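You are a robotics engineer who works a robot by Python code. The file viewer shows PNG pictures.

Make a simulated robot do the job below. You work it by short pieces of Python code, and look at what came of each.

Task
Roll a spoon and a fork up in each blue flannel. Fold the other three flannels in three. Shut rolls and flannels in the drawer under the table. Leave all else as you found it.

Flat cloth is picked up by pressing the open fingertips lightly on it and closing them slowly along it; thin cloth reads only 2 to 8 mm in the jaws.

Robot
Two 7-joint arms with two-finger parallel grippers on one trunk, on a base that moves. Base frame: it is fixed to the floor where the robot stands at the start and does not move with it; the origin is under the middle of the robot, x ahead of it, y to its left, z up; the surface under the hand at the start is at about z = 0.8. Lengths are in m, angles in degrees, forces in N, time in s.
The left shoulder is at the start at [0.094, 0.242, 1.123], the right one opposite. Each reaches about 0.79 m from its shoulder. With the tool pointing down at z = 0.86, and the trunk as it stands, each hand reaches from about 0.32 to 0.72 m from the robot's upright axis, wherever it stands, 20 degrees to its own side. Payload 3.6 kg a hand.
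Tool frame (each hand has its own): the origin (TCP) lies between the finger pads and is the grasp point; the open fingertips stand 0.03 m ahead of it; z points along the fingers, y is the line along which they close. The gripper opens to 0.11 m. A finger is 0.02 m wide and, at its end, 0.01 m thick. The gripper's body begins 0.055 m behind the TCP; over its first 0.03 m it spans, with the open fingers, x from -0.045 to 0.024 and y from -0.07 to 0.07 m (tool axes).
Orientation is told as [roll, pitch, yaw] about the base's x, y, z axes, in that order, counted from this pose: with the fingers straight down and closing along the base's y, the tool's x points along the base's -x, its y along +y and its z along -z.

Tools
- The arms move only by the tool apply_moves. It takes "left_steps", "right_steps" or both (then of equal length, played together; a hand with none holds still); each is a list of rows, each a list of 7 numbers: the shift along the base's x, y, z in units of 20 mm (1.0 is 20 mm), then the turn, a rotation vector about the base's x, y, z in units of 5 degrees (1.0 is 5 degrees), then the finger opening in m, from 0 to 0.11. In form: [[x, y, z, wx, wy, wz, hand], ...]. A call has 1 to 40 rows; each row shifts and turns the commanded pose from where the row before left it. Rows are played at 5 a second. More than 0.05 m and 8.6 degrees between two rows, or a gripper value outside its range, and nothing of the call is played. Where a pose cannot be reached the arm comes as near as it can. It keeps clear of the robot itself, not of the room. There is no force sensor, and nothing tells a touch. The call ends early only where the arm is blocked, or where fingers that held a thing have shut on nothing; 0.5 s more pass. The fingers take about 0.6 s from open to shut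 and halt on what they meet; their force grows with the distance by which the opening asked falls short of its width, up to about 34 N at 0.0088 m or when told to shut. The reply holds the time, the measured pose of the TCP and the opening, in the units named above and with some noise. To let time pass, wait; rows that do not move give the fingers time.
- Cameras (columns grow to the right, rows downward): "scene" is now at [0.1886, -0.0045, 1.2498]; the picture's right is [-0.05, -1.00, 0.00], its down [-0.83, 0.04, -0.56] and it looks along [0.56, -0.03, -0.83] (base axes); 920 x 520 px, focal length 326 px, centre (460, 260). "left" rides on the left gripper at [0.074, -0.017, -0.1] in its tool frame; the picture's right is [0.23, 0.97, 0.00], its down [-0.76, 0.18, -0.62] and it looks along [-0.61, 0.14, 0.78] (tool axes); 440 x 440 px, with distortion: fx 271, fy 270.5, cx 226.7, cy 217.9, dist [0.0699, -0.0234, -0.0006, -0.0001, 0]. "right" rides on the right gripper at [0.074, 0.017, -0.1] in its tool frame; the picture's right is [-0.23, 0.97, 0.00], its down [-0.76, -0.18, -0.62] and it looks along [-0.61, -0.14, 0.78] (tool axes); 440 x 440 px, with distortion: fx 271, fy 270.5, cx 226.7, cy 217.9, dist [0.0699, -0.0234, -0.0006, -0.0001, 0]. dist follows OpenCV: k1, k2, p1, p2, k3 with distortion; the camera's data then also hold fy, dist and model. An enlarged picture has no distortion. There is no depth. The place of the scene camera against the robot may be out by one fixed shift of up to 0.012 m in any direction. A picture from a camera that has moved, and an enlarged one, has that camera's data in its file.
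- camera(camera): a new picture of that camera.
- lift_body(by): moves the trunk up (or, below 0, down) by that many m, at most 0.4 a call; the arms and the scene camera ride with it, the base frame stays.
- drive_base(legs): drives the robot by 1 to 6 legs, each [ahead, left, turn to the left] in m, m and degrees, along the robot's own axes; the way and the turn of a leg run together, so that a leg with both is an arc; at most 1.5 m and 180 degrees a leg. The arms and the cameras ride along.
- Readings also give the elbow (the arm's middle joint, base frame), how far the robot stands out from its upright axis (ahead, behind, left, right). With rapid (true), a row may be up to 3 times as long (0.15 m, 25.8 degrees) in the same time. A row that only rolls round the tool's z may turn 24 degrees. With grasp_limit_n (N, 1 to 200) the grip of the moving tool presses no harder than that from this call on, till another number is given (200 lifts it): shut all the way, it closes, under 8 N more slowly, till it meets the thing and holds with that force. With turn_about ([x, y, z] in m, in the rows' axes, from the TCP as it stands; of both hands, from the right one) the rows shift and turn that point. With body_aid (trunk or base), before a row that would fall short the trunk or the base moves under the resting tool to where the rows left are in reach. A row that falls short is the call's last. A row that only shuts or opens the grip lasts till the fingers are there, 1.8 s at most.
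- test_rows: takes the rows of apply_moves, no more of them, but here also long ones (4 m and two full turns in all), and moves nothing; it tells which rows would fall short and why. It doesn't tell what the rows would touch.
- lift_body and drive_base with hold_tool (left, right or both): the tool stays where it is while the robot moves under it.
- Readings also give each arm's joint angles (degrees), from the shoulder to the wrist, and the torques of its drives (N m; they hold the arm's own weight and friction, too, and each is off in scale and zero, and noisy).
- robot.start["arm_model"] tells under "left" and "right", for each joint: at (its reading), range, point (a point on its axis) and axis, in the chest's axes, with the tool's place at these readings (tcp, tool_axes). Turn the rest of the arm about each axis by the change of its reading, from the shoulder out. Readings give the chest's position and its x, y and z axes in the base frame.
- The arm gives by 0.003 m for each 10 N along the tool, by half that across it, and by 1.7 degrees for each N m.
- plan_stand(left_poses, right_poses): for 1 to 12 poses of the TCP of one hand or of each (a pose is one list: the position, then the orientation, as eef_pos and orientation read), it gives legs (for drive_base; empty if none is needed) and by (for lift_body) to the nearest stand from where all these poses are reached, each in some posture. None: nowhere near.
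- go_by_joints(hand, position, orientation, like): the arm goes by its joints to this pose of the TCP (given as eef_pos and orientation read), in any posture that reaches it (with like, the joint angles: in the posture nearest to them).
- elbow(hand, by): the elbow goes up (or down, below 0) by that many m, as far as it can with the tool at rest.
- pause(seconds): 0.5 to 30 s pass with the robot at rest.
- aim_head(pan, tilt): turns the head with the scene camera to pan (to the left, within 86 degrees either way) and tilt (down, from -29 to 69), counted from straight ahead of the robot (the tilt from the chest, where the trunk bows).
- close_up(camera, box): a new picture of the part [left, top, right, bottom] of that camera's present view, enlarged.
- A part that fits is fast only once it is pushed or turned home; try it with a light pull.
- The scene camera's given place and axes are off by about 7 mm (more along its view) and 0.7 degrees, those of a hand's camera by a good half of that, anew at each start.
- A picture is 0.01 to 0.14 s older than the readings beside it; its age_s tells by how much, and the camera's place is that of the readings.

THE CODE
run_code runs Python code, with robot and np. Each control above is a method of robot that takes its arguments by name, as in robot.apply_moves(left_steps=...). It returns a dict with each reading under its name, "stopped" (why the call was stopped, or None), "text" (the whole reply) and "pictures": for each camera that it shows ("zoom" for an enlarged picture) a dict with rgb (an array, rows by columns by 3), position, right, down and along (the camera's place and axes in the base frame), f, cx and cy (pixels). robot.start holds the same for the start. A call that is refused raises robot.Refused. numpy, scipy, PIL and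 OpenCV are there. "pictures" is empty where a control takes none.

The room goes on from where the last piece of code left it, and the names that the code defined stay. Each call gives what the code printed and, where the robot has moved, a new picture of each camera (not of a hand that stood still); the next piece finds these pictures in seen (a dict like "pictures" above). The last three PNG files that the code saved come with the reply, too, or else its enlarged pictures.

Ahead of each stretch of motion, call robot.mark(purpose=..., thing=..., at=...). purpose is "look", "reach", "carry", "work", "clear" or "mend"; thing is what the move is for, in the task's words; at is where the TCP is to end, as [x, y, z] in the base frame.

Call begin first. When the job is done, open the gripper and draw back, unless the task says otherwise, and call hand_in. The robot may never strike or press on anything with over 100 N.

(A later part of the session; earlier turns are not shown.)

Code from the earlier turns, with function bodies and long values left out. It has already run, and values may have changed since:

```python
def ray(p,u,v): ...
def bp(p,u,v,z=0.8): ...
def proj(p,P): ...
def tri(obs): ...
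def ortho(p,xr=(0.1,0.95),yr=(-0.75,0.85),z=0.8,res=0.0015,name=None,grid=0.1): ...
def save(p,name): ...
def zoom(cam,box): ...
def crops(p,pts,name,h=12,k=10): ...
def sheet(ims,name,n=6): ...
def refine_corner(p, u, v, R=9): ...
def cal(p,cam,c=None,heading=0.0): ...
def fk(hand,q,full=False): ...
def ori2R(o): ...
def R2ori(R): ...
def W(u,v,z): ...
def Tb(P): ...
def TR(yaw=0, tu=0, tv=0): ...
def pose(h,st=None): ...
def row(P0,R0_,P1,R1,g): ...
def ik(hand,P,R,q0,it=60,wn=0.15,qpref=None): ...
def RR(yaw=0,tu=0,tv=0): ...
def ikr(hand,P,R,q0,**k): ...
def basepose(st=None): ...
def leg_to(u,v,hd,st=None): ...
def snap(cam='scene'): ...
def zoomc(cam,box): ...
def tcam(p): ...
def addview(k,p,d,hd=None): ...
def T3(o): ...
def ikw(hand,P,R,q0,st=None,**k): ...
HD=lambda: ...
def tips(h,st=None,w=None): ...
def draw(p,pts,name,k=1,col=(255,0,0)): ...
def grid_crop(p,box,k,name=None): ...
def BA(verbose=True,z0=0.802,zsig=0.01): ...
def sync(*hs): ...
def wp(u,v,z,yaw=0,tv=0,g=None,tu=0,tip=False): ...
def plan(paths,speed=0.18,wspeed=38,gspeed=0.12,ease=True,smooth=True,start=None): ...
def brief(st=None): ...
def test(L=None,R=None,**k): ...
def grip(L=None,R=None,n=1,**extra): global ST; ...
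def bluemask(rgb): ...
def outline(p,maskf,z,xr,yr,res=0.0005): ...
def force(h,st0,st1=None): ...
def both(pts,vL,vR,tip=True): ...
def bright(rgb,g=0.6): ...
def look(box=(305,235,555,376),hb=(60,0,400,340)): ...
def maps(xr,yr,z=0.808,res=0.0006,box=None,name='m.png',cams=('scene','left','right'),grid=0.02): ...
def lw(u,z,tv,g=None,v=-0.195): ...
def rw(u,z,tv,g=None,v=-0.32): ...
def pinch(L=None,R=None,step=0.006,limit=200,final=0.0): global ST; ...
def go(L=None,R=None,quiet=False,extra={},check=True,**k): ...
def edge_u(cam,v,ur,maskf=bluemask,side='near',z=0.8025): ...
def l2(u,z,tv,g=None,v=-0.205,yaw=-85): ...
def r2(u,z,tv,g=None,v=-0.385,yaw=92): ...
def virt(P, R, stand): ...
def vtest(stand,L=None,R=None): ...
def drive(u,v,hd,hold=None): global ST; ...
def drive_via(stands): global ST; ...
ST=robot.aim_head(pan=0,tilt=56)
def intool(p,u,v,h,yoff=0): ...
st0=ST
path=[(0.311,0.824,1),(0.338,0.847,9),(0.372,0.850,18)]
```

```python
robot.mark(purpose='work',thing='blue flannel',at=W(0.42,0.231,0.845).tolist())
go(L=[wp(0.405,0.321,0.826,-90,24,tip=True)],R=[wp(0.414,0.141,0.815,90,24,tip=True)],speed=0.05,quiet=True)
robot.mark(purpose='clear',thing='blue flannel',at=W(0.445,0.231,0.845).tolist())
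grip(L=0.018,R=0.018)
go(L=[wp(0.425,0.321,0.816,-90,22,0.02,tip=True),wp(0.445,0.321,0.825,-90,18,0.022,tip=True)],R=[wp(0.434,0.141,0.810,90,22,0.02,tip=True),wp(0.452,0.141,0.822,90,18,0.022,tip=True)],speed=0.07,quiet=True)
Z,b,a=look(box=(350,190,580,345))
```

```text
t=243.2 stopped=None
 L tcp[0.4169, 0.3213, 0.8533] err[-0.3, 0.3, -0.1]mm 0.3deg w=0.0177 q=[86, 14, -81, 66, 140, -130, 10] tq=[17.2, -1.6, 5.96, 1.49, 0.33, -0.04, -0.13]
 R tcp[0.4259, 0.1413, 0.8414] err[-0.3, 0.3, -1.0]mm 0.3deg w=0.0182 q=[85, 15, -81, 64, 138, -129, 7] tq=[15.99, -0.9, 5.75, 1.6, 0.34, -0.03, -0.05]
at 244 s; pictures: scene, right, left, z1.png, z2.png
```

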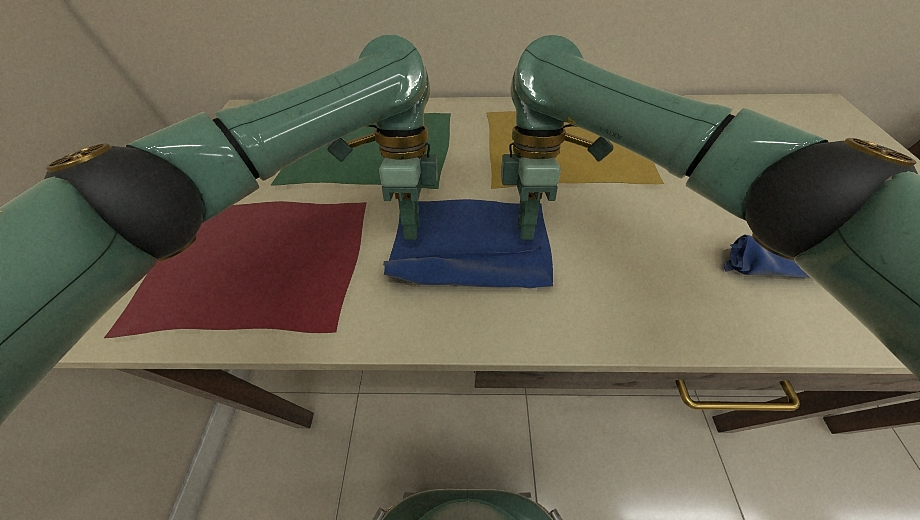

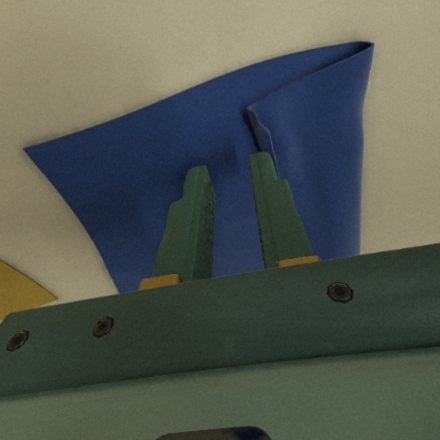

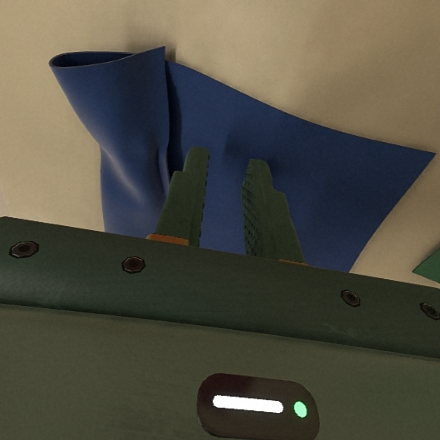

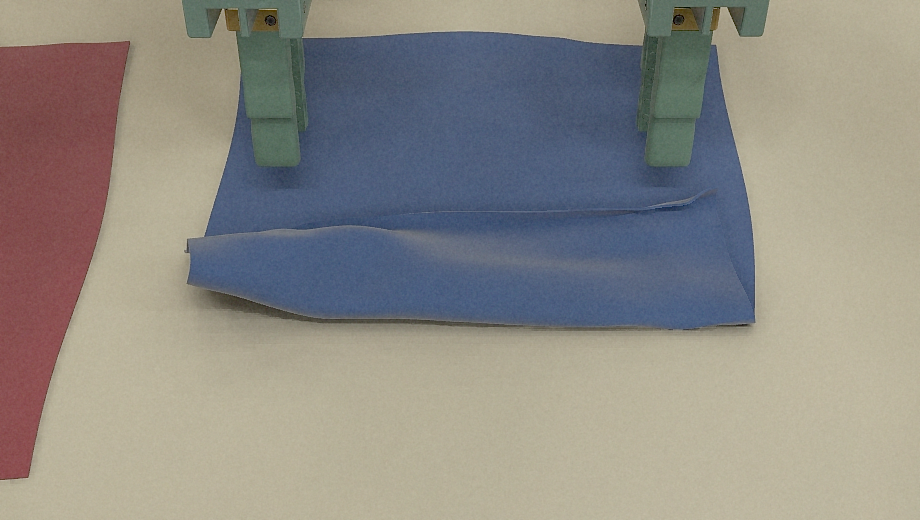

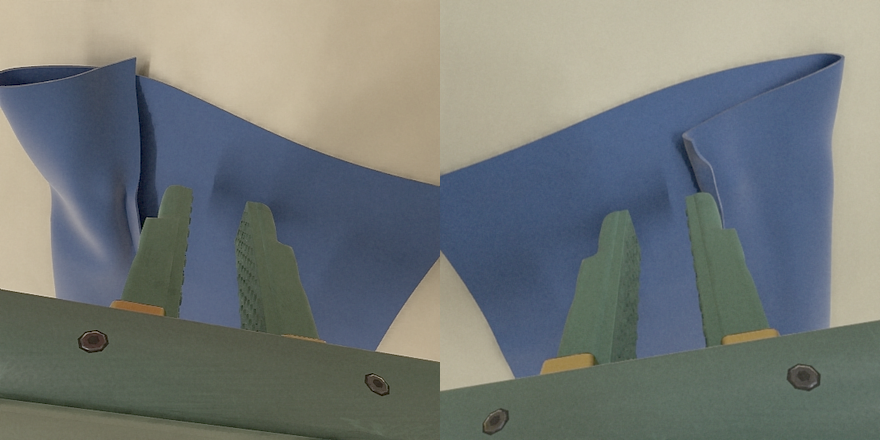

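```python
robot.mark(purpose='reach',thing='blue flannel',at=W(0.526,0.231,0.83).tolist())
L=[wp(0.49,0.321,0.83,-90,8,0.026,tip=True),wp(0.526,0.321,0.818,-90,2,0.026,tip=True)]
R=[wp(0.49,0.141,0.83,90,8,0.026,tip=True),wp(0.524,0.141,0.818,90,2,0.026,tip=True)]
t=test(L=L+[wp(0.526,0.321,0.7995,-90,2,0.026,tip=True)],R=R+[wp(0.524,0.141,0.7995,90,2,0.026,tip=True)])
if 'every row is in reach' in t:
    go(L=L,R=R,speed=0.13)
    print('L',edge_u('left',0.335,(0.50,0.565),side='far'),edge_u('left',0.321,(0.50,0.565),side='far'),'R',edge_u('right',0.128,(0.50,0.565),side='far'),edge_u('right',0.141,(0.50,0.565),side='far'))
    Z,b,a=look(box=(350,190,580,345))
```

```text
4 rows: every row is in reach
t=245.8 stopped=None
 L tcp[0.5268, 0.3208, 0.8477] err[-0.3, -0.2, -0.3]mm 0.1deg w=0.0267 q=[86, 6, -73, 49, 107, -113, -13] tq=[17.75, -1.09, 4.8, 2.57, -0.06, -0.03, -0.12]
 R tcp[0.5246, 0.1412, 0.8473] err[-0.5, 0.2, -0.7]mm 0.2deg w=0.0242 q=[86, 10, -74, 53, 108, -113, -11] tq=[16.39, -0.3, 4.84, 2.57, -0.07, 0.04, 0.07]
L [np.float64(0.5368), np.float64(0.5368), np.float64(0.5368)] [np.float64(0.5368), np.float64(0.5368), np.float64(0.5365)] R [np.float64(0.5341), np.float64(0.5341), np.float64(0.5341)] [np.float64(0.535), np.float64(0.5344), np.float64(0.5341)]
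at 246 s; pictures: scene, right, left, z1.png, z2.png
```

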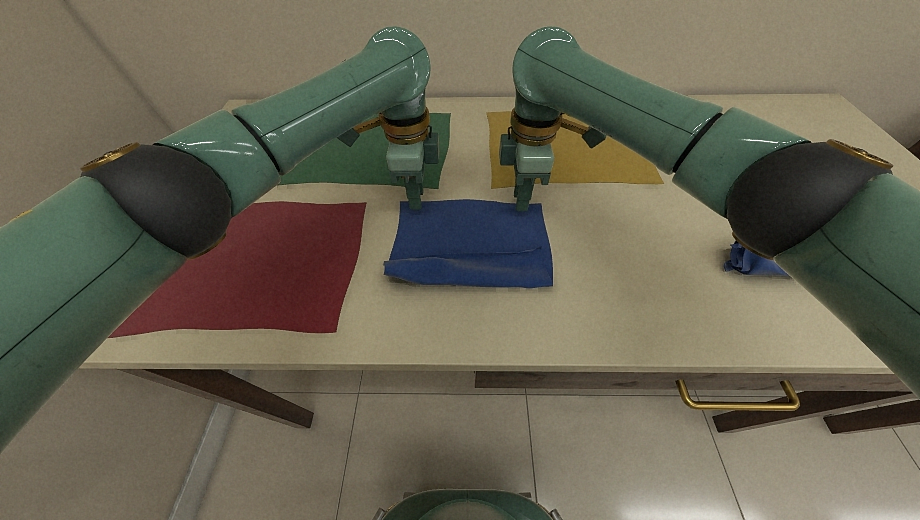

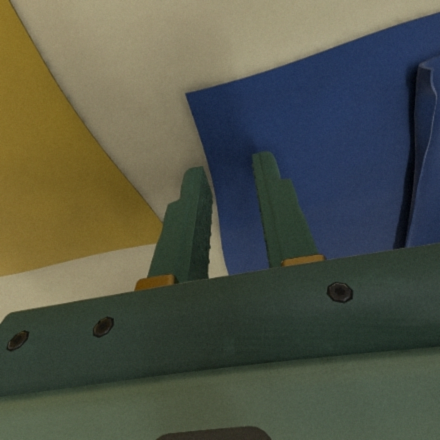

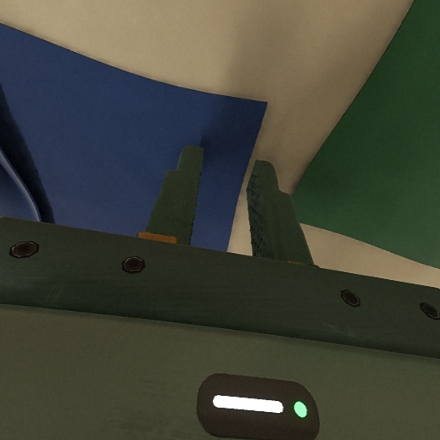

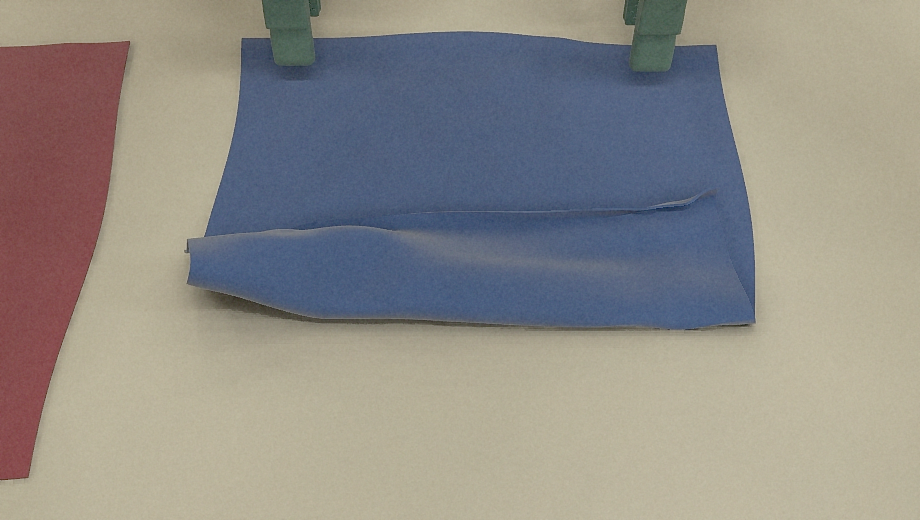

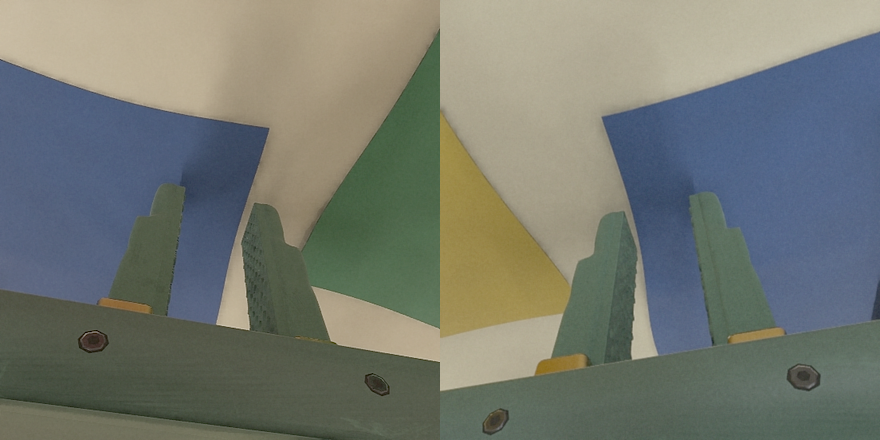

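```python
st0=ST
go(L=[wp(0.526,0.321,0.7995,-90,2.5,0.026,tip=True)],R=[wp(0.5245,0.141,0.7998,90,2.5,0.026,tip=True)],speed=0.05,quiet=True)
print(force('left',st0),force('right',st0))
pinch(L=(-0.011,0,0),R=(-0.011,0,0))
path=[(0.505,0.83,0),(0.465,0.872,-8),(0.41,0.888,-15),(0.35,0.868,-22),(0.315,0.838,-26),(0.300,0.818,-28)]
L=[wp(u,0.321,z,-90,tv,tip=True) for u,z,tv in path];R=[wp(u,0.141,z,90,tv,tip=True) for u,z,tv in path]
test(L=L,R=R)
Z,b,a=look(box=(350,190,580,345))
```

```text
[1.9 0.1 3.9] [-1.4 -0.5  7.6]
t=248.4 stopped=None
 L tcp[0.5156, 0.3199, 0.832] err[-0.7, -1.1, 2.5]mm 0.4deg w=0.0 q=[84, 8, -74, 53, 105, -111, -12] tq=[14.75, -0.72, 3.82, 1.3, -0.03, -0.22, -0.2]
 R tcp[0.5141, 0.1413, 0.8321] err[-0.8, 0.3, 2.3]mm 0.5deg w=0.0021 q=[84, 11, -74, 57, 106, -112, -10] tq=[12.8, -0.03, 3.48, 1.47, 0.1, -0.25, -0.03]
10 rows: every row is in reach
at 248 s; pictures: scene, right, left, z1.png, z2.png
```

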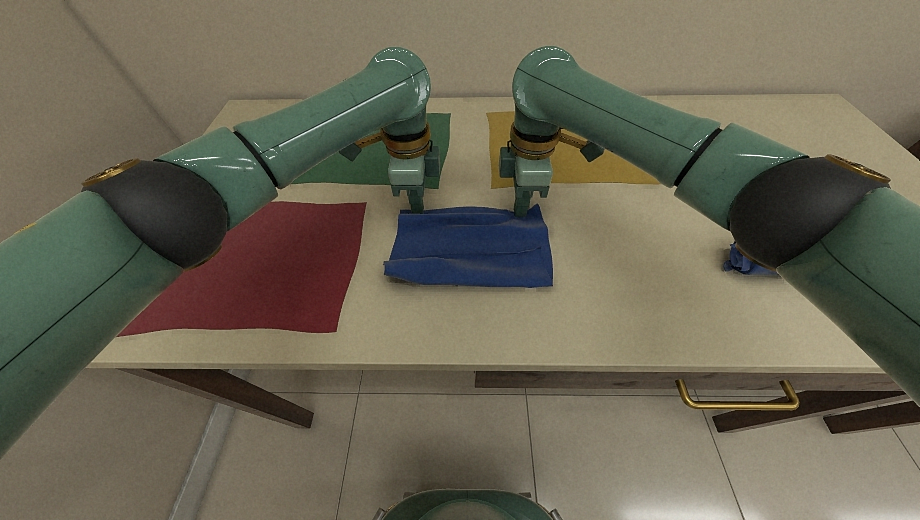

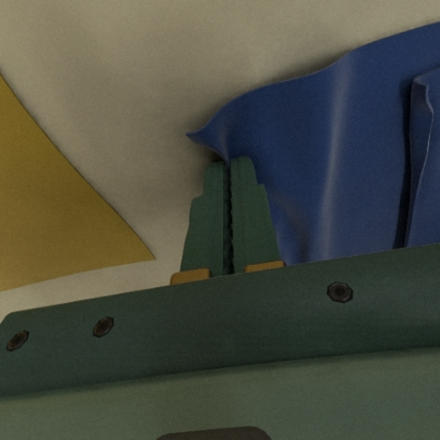

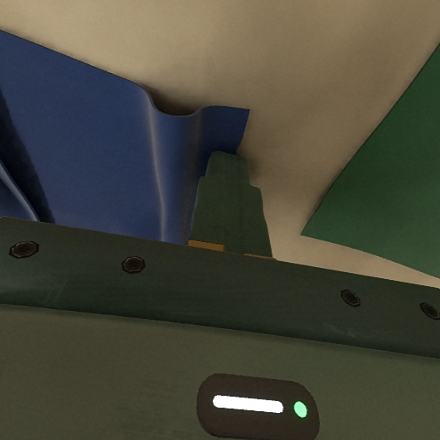

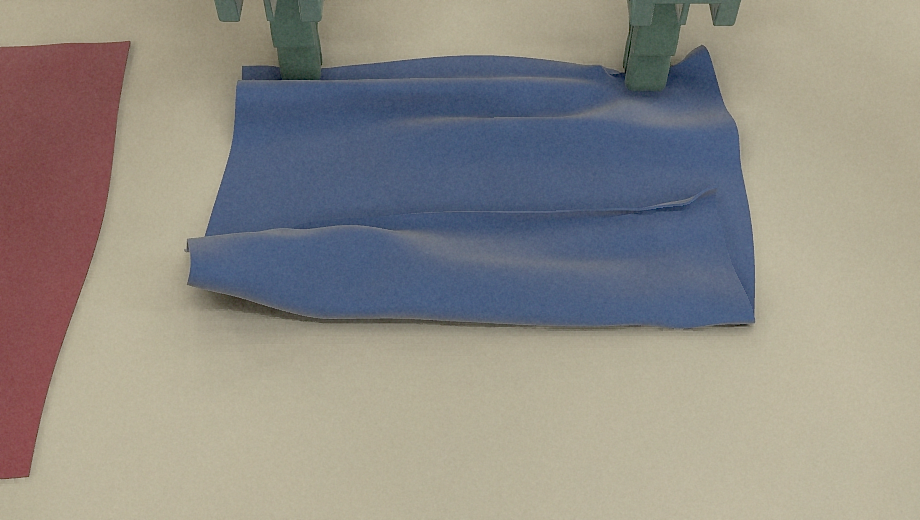

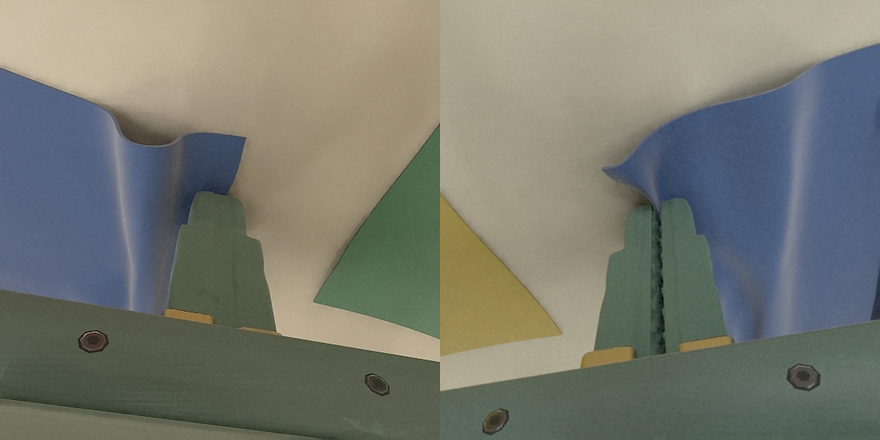

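```python
robot.mark(purpose='mend',thing='blue flannel',at=W(0.526,0.321,0.845).tolist())
go(L=[wp(0.514,0.321,0.8,-90,-4,tip=True),wp(0.531,0.321,0.8003,-90,-4,tip=True)],speed=0.04,wspeed=20,quiet=True)
go(L=[wp(0.530,0.321,0.812,-90,-1,0.014,tip=True),wp(0.525,0.321,0.815,-90,1,0.026,tip=True)],speed=0.06)
print('L',edge_u('left',0.335,(0.50,0.565),side='far'),edge_u('left',0.321,(0.50,0.565),side='far'))
Z,b,a=look(box=(350,190,580,345))
```

```text
t=250.8 stopped=None
 L tcp[0.5249, 0.3212, 0.8454] err[-0.6, 0.2, 0.4]mm 0.2deg w=0.026 q=[85, 7, -73, 52, 105, -112, -12] tq=[18.04, -1.91, 5.3, 2.45, 0.03, -0.19, -0.15]
 R tcp[0.514, 0.1414, 0.8321] err[-0.8, 0.4, 2.3]mm 0.3deg w=0.0021 q=[84, 11, -74, 57, 106, -112, -10] tq=[13.0, -0.3, 3.35, 1.76, -0.13, -0.12, 0.01]
L [np.float64(0.5368), np.float64(0.5359), np.float64(0.535)] [np.float64(0.5359), np.float64(0.5347), np.float64(0.5344)]
at 251 s; pictures: scene, left, z1.png, z2.png
```

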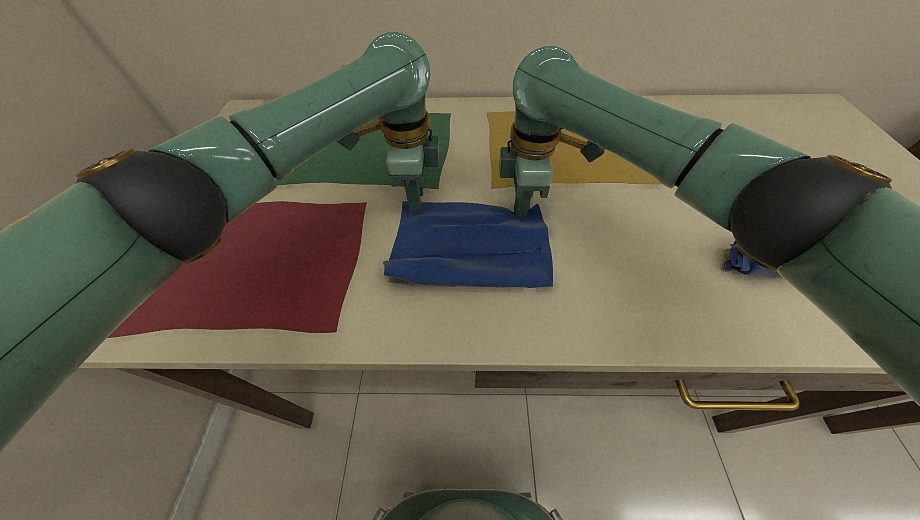

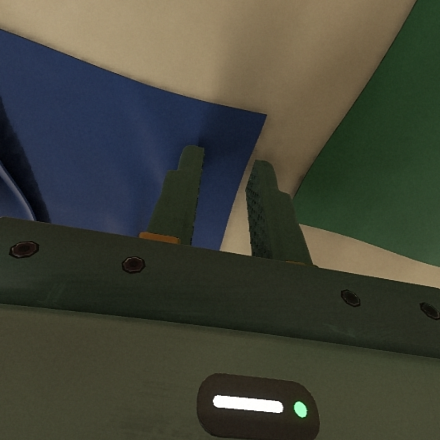

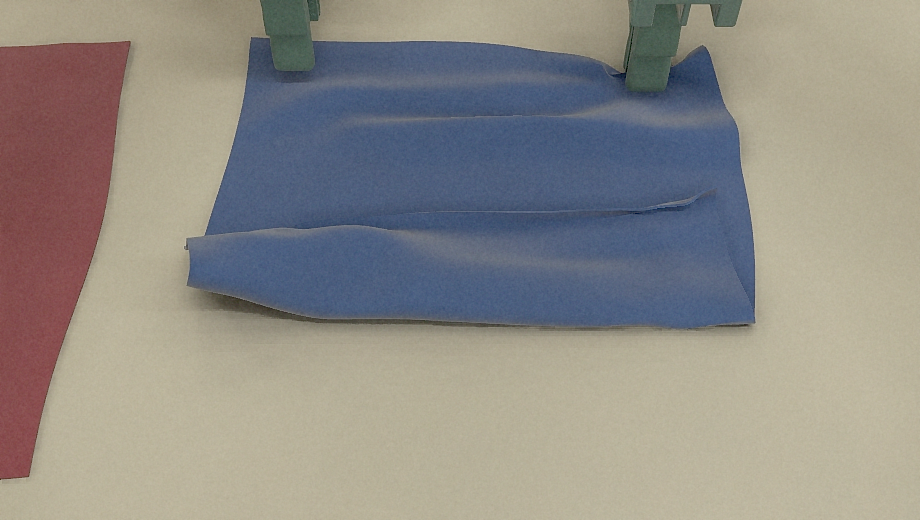

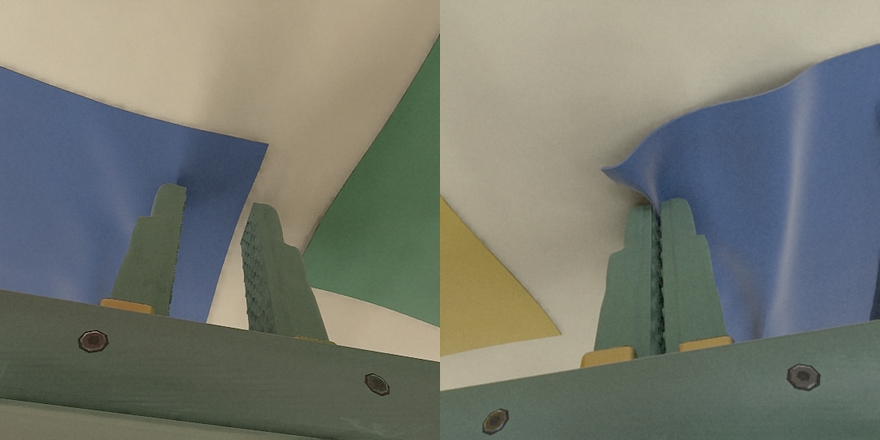

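```python
st0=ST
go(L=[wp(0.5235,0.321,0.7988,-90,0.7,0.026,tip=True)],speed=0.05,quiet=True)
print(force('left',st0))
pinch(L=(-0.011,0,0))
Z,b,a=look(box=(350,190,580,345))
```

```text
[-1.9  0.4  7. ]
t=252.8 stopped=None
 L tcp[0.513, 0.32, 0.8321] err[0.1, -1.0, 3.3]mm 0.4deg w=0.0018 q=[83, 9, -73, 57, 104, -111, -10] tq=[13.8, -1.36, 3.58, 1.57, 0.35, -0.24, -0.16]
 R tcp[0.5139, 0.1413, 0.8321] err[-0.9, 0.3, 2.3]mm 0.3deg w=0.0021 q=[84, 11, -74, 57, 106, -112, -10] tq=[13.15, -0.4, 3.43, 1.58, -0.06, -0.13, 0.02]
at 253 s; pictures: scene, left, z1.png, z2.png
```

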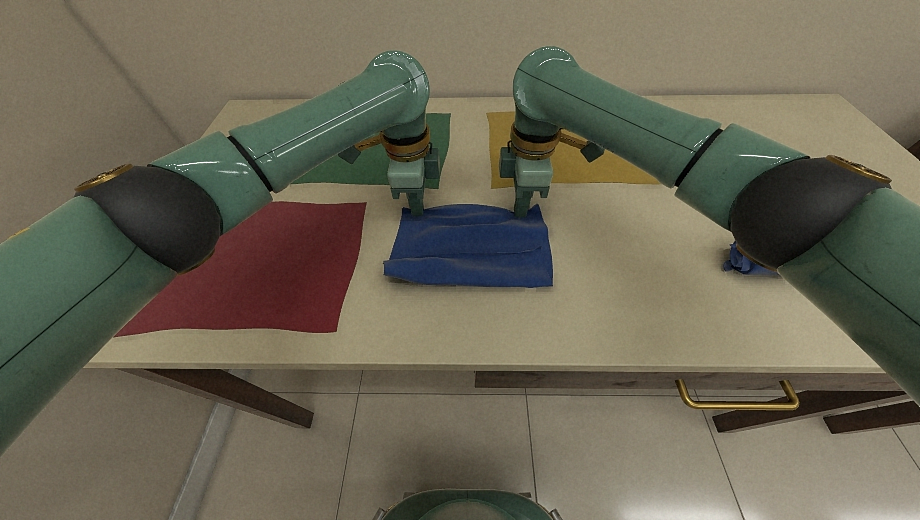

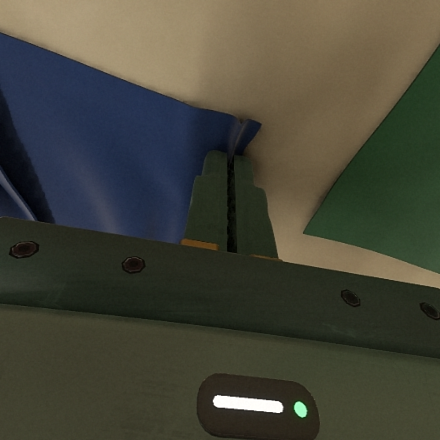

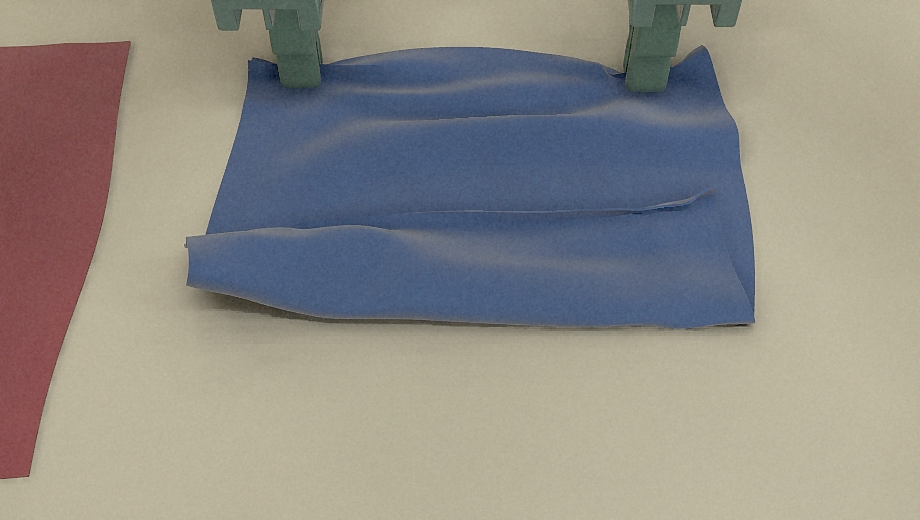

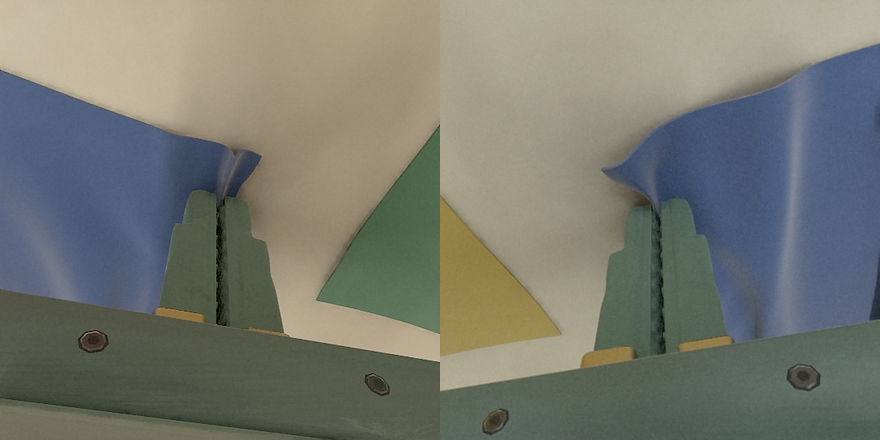

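```python
robot.mark(purpose='work',thing='blue flannel',at=W(0.286,0.231,0.845).tolist())
path=[(0.505,0.83,0),(0.465,0.872,-8),(0.41,0.888,-15),(0.35,0.868,-22),(0.315,0.838,-26),(0.300,0.818,-28)]
L=[wp(u,0.320,z,-90,tv,tip=True) for u,z,tv in path];R=[wp(u-0.003*i/5,0.139,z,90,tv,tip=True) for i,(u,z,tv) in enumerate(path)]
go(L=L,R=R,speed=0.11)
Z,b,a=look(box=(350,190,580,345))
```

```text
t=256.6 stopped=None
 L tcp[0.285, 0.3196, 0.845] err[-0.9, -0.4, 0.5]mm 0.2deg w=0.0018 q=[80, 28, -96, 136, 81, -124, 58] tq=[11.55, -1.0, 5.87, 2.39, -0.38, -0.38, -0.21]
 R tcp[0.2823, 0.1394, 0.8444] err[-0.6, 0.4, -0.1]mm 0.1deg w=0.0021 q=[80, 32, -97, 138, 81, -124, 58] tq=[10.01, 0.08, 5.38, 2.4, -0.41, -0.31, 0.01]
at 257 s; pictures: scene, right, left, z1.png, z2.png
```

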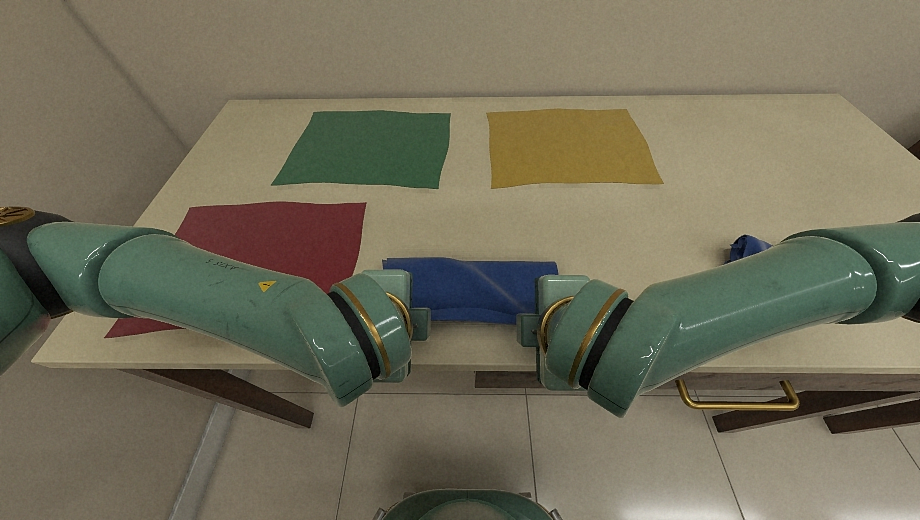

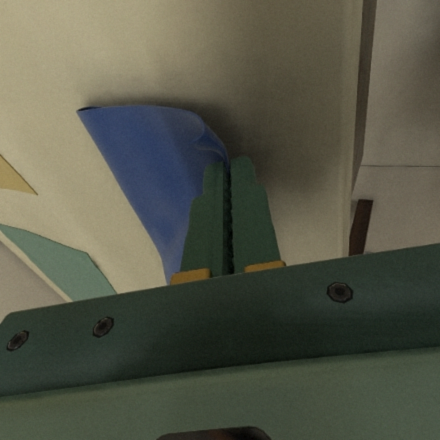

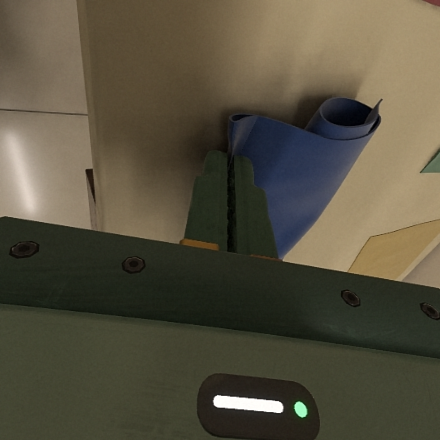

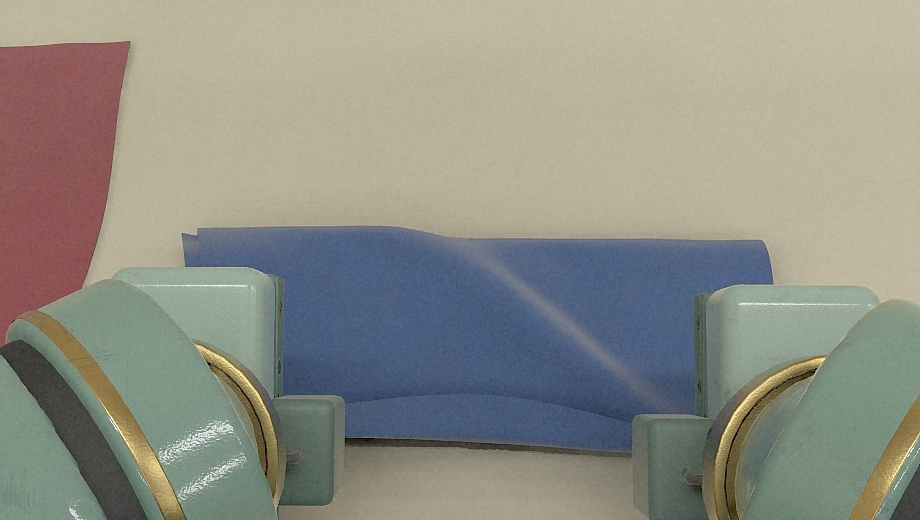

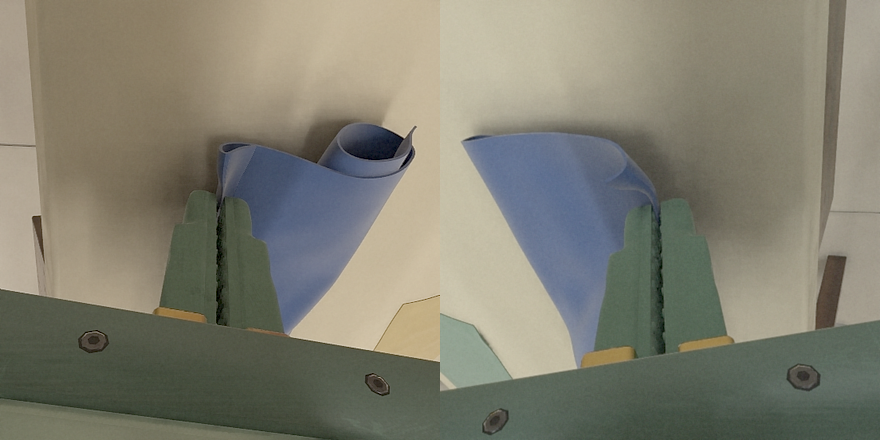

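```python
robot.mark(purpose='clear',thing='blue flannel',at=W(0.27,0.231,0.845).tolist())
L=[wp(0.284,0.320,0.811,-90,-16,0.02,tip=True),wp(0.266,0.320,0.810,-90,-8,0.02,tip=True),wp(0.262,0.325,0.835,-90,-4,0.026,tip=True)]
R=[wp(0.281,0.139,0.811,90,-16,0.02,tip=True),wp(0.263,0.139,0.810,90,-8,0.02,tip=True),wp(0.26,0.134,0.835,90,-4,0.026,tip=True)]
t=test(L=L,R=R,speed=0.06)
if 'every row is in reach' in t:
    grip(L=0.018,R=0.018)
    go(L=L,R=R,speed=[0.05,0.05,0.1])
    Z,b,a=look(box=(350,220,580,375))
```

```text
6 rows: every row is in reach
t=257.1 stopped=None
 L tcp[0.2852, 0.3199, 0.8456] err[-0.7, -0.1, 1.1]mm 0.2deg w=0.0179 q=[81, 28, -96, 136, 82, -124, 58] tq=[10.98, -0.33, 5.46, 2.61, -0.46, -0.43, -0.14]
 R tcp[0.2818, 0.1394, 0.844] err[-1.1, 0.4, -0.5]mm 0.1deg w=0.0182 q=[80, 32, -97, 138, 80, -124, 59] tq=[9.63, -0.26, 5.32, 2.85, -0.45, -0.35, -0.01]
t=258.9 stopped=None
 L tcp[0.2591, 0.3249, 0.8657] err[-0.8, -0.1, 0.8]mm 0.4deg w=0.0265 q=[86, 31, -89, 131, 109, -115, 47] tq=[12.14, -1.17, 6.09, 1.4, -0.1, -0.17, -0.13]
 R tcp[0.2568, 0.1343, 0.8646] err[-1.1, 0.3, -0.3]mm 0.2deg w=0.0271 q=[85, 34, -88, 133, 109, -116, 47] tq=[10.3, 0.4, 5.6, 1.64, -0.13, -0.05, 0.01]
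at 259 s; pictures: scene, right, left, z1.png, z2.png
```

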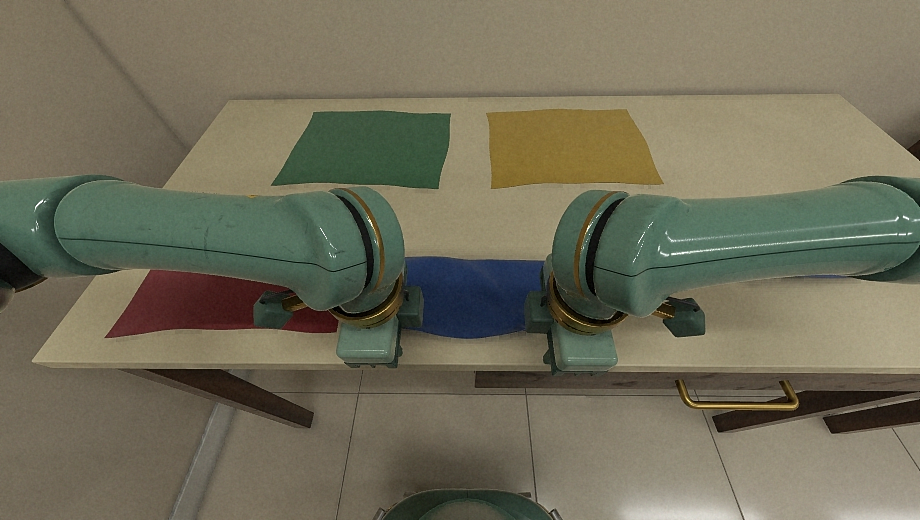

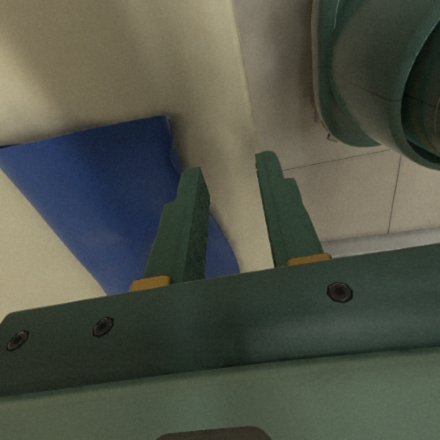

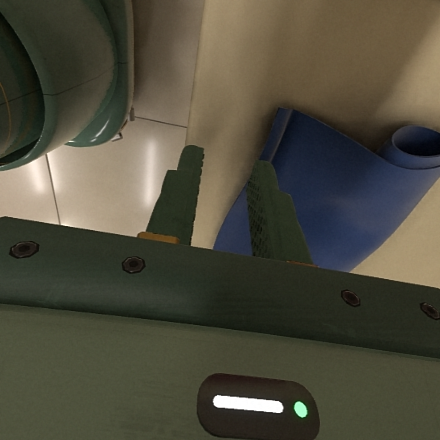

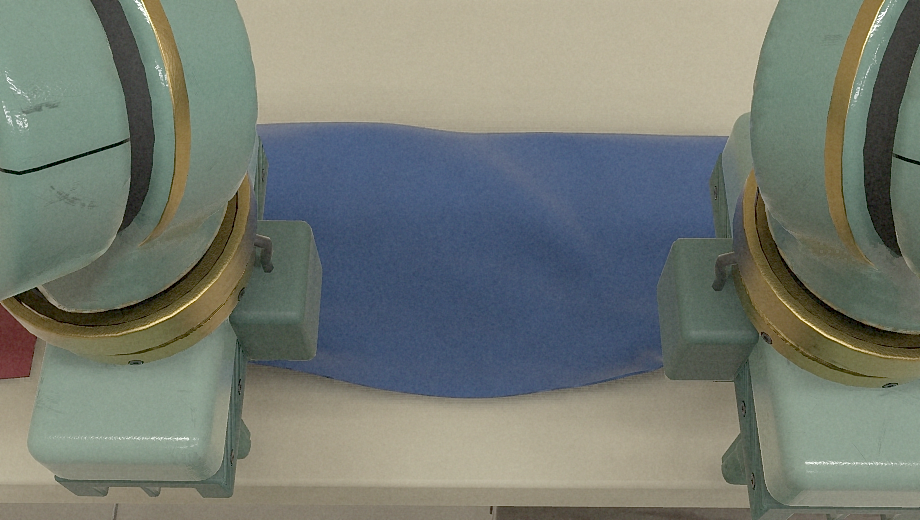

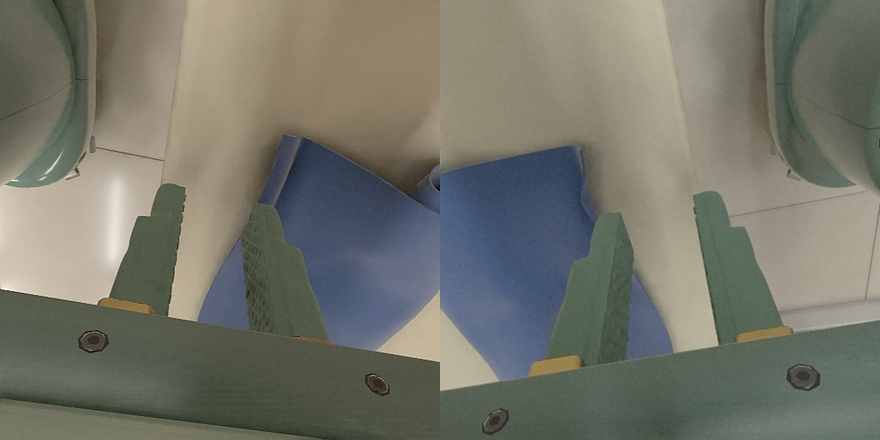

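```python
robot.mark(purpose='reach',thing='blue flannel',at=W(0.38,0.352,0.835).tolist())
go(L=[wp(0.30,0.342,0.865,-90,-2,0.04,tip=True),wp(0.378,0.356,0.858,-90,0,0.056,tip=True)],R=[wp(0.30,0.117,0.865,90,-2,0.04,tip=True),wp(0.376,0.104,0.858,90,0,0.056,tip=True)],speed=0.15)
Z,b,a=look(box=(350,220,580,350))
maps((0.26,0.44),(0.07,0.40),z=0.808,res=0.0005)
```

```text
t=260.7 stopped=None
 L tcp[0.3773, 0.3555, 0.888] err[-0.7, -0.5, 0.0]mm 0.2deg w=0.0564 q=[88, 32, -80, 106, 118, -117, 22] tq=[13.91, 0.02, 7.0, 1.48, -0.1, -0.04, -0.1]
 R tcp[0.3754, 0.1041, 0.8875] err[-0.6, 0.1, -0.5]mm 0.1deg w=0.0561 q=[87, 35, -80, 109, 118, -118, 22] tq=[12.52, 0.75, 6.78, 1.6, -0.17, 0.09, 0.06]
at 261 s; pictures: scene, right, left, z1.png, z2.png, m.png
```

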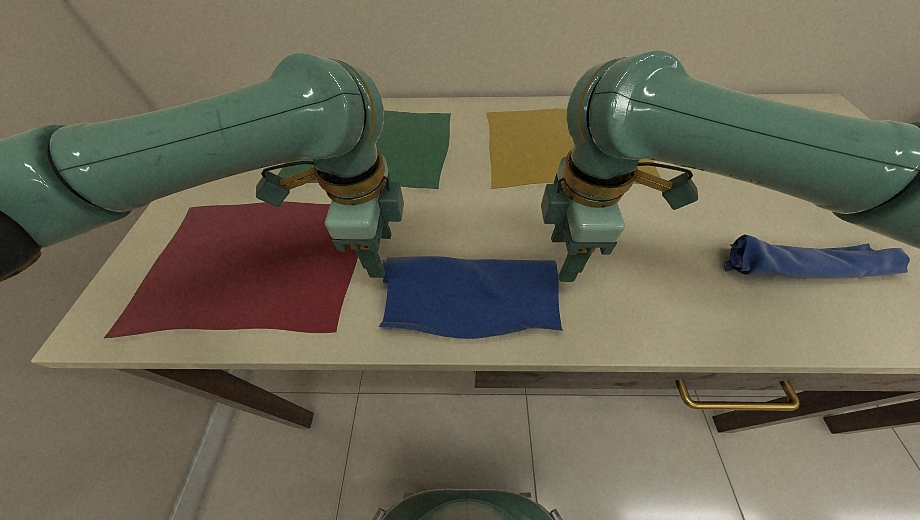

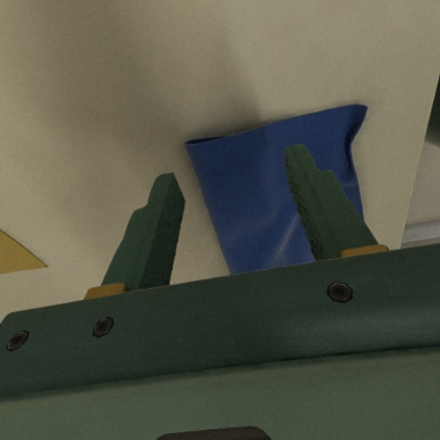

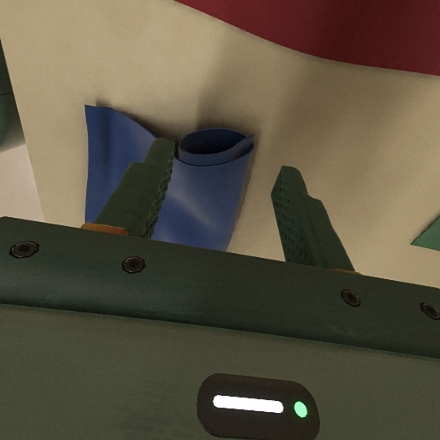

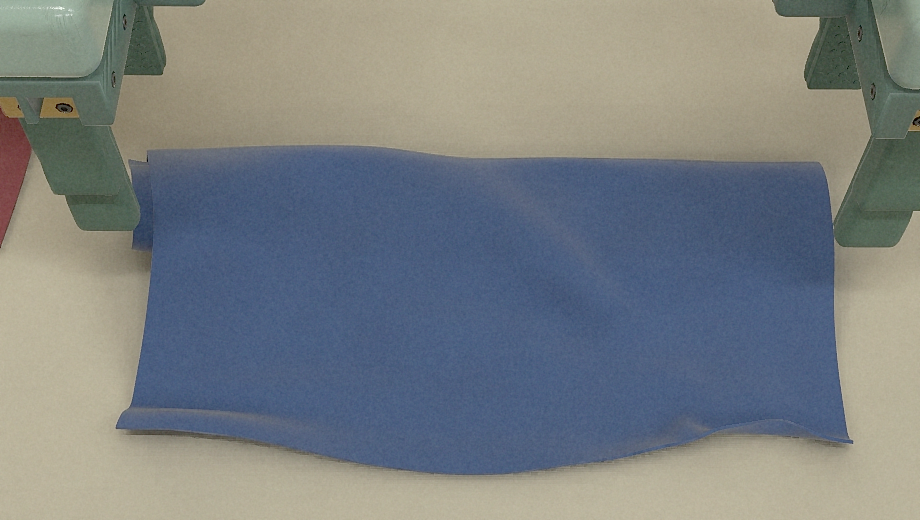

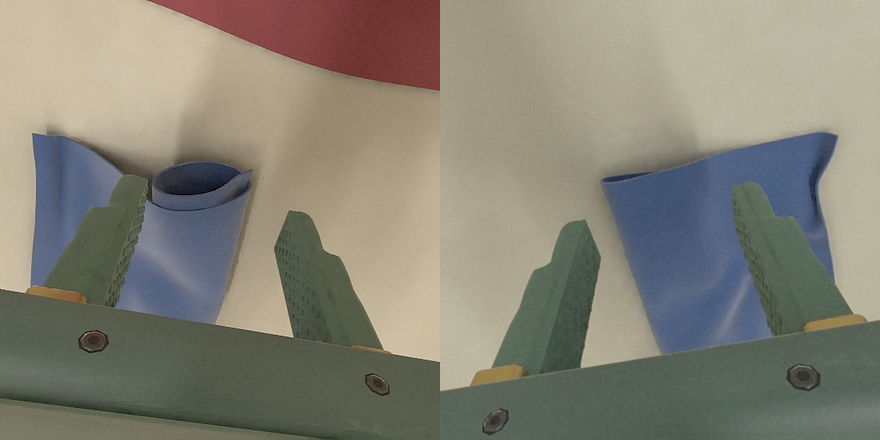

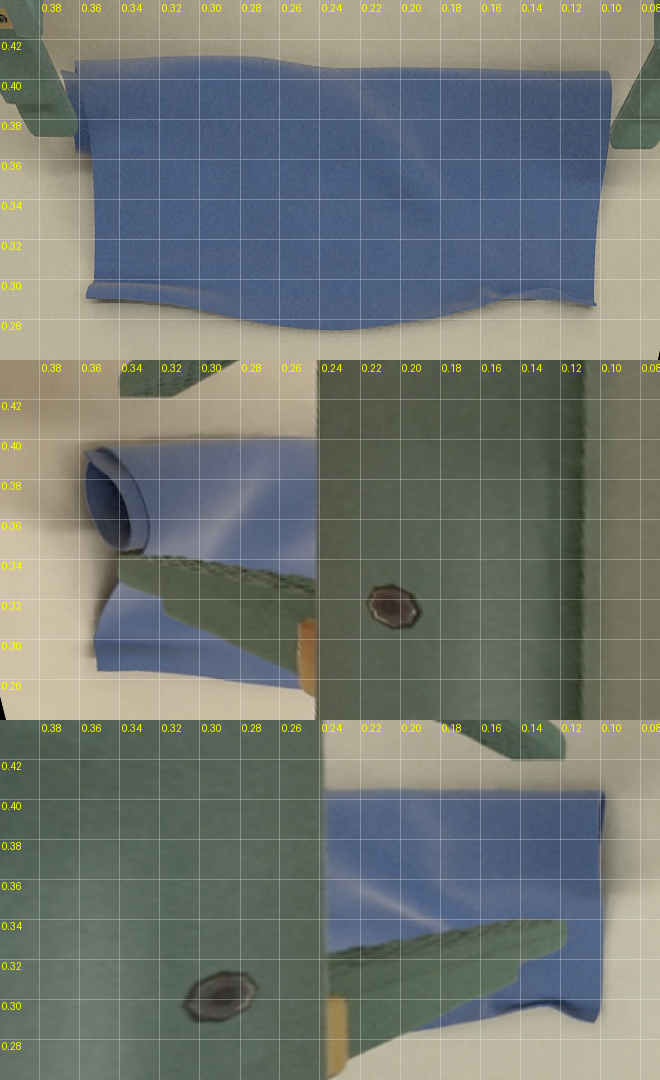

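```python
robot.mark(purpose='reach',thing='blue flannel',at=W(0.375,0.346,0.8345).tolist())
st0=ST
go(L=[wp(0.375,0.346,0.835,-90,0,0.06,tip=True),wp(0.375,0.346,0.8045,-90,0,0.06,tip=True)],R=[wp(0.379,0.111,0.835,90,0,0.056,tip=True),wp(0.379,0.111,0.802,90,0,0.056,tip=True)],speed=[0.1,0.05])
print(force('left',st0),force('right',st0))
Z,b,a=look(box=(350,220,580,350))
```

```text
t=262.2 stopped=None
 L tcp[0.3746, 0.3454, 0.8347] err[-0.4, -0.6, 0.2]mm 0.1deg w=0.0605 q=[80, 30, -80, 104, 108, -114, 19] tq=[13.84, -0.71, 6.87, 1.98, -0.04, -0.07, -0.17]
 R tcp[0.3787, 0.1114, 0.8319] err[-0.3, 0.4, -0.1]mm 0.2deg w=0.0561 q=[79, 33, -80, 105, 108, -113, 17] tq=[13.1, 0.02, 6.27, 2.01, 0.01, -0.08, 0.07]
[ 0.5 -0.  -0.4] [ 1.5  1.1 -1. ]
at 262 s; pictures: scene, right, left, z1.png, z2.png
```

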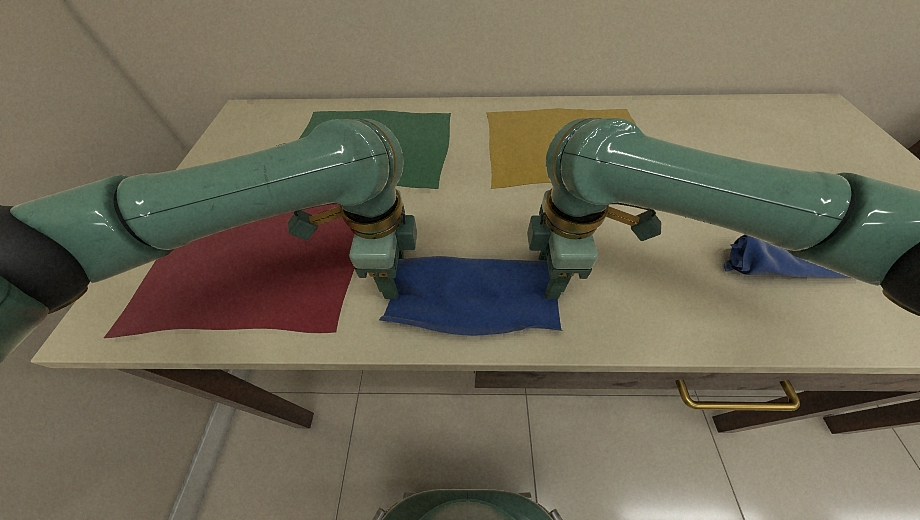

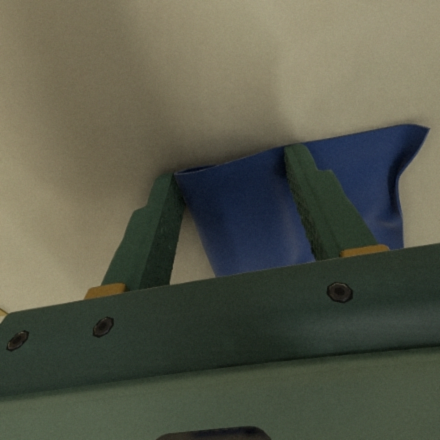

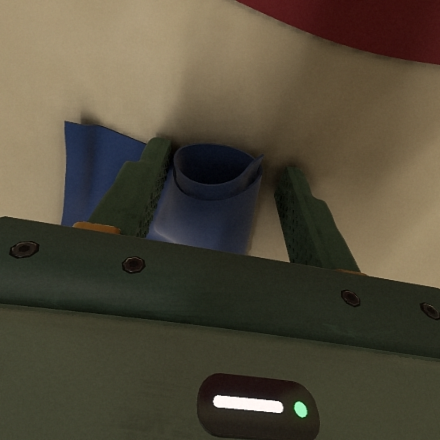

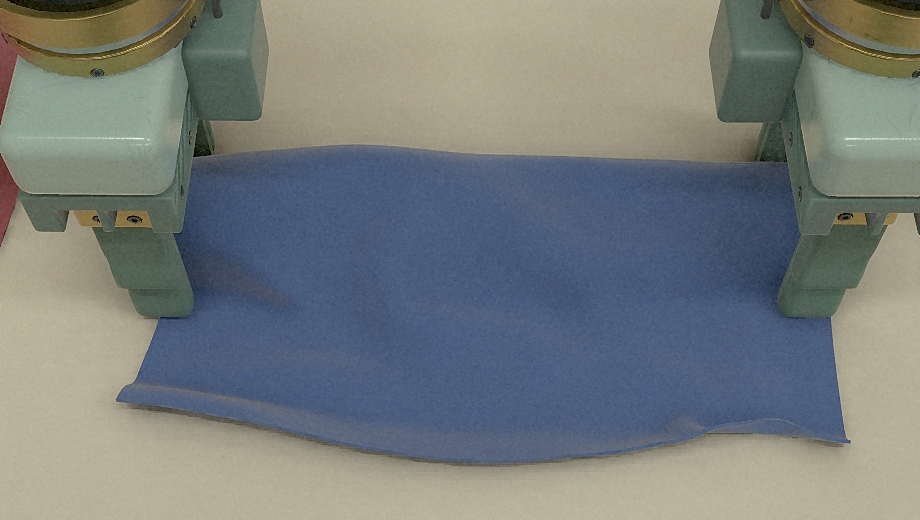

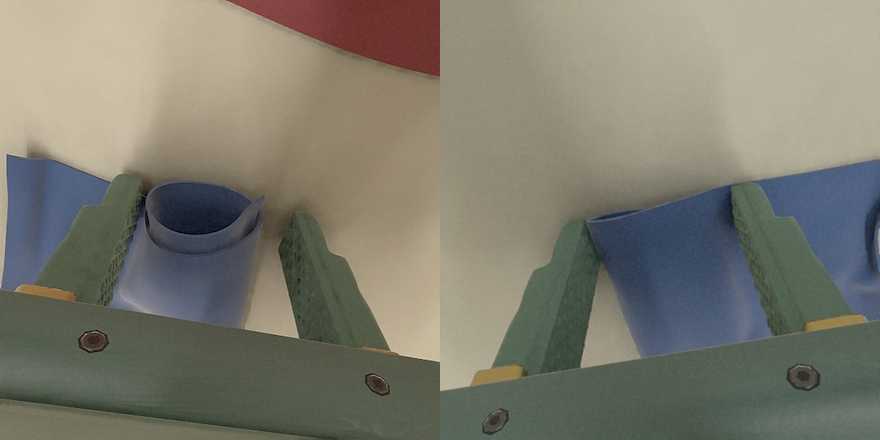

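```python
grip(L=0,R=0,grasp_limit_n=8)
Z,b,a=look(box=(350,220,580,350))
```

```text
t=266.8 stopped=None
 L tcp[0.3742, 0.3457, 0.8359] err[-0.8, -0.3, 1.4]mm 0.1deg w=0.0048 q=[80, 30, -80, 104, 109, -114, 19] tq=[13.45, 0.15, 6.47, 1.83, -0.18, -0.27, -0.18]
 R tcp[0.3783, 0.1116, 0.8321] err[-0.7, 0.6, 0.1]mm 0.1deg w=0.006 q=[80, 33, -80, 105, 108, -113, 17] tq=[12.55, 0.38, 6.17, 1.99, -0.13, -0.05, -0.02]
at 267 s; pictures: scene, right, left, z1.png, z2.png
```

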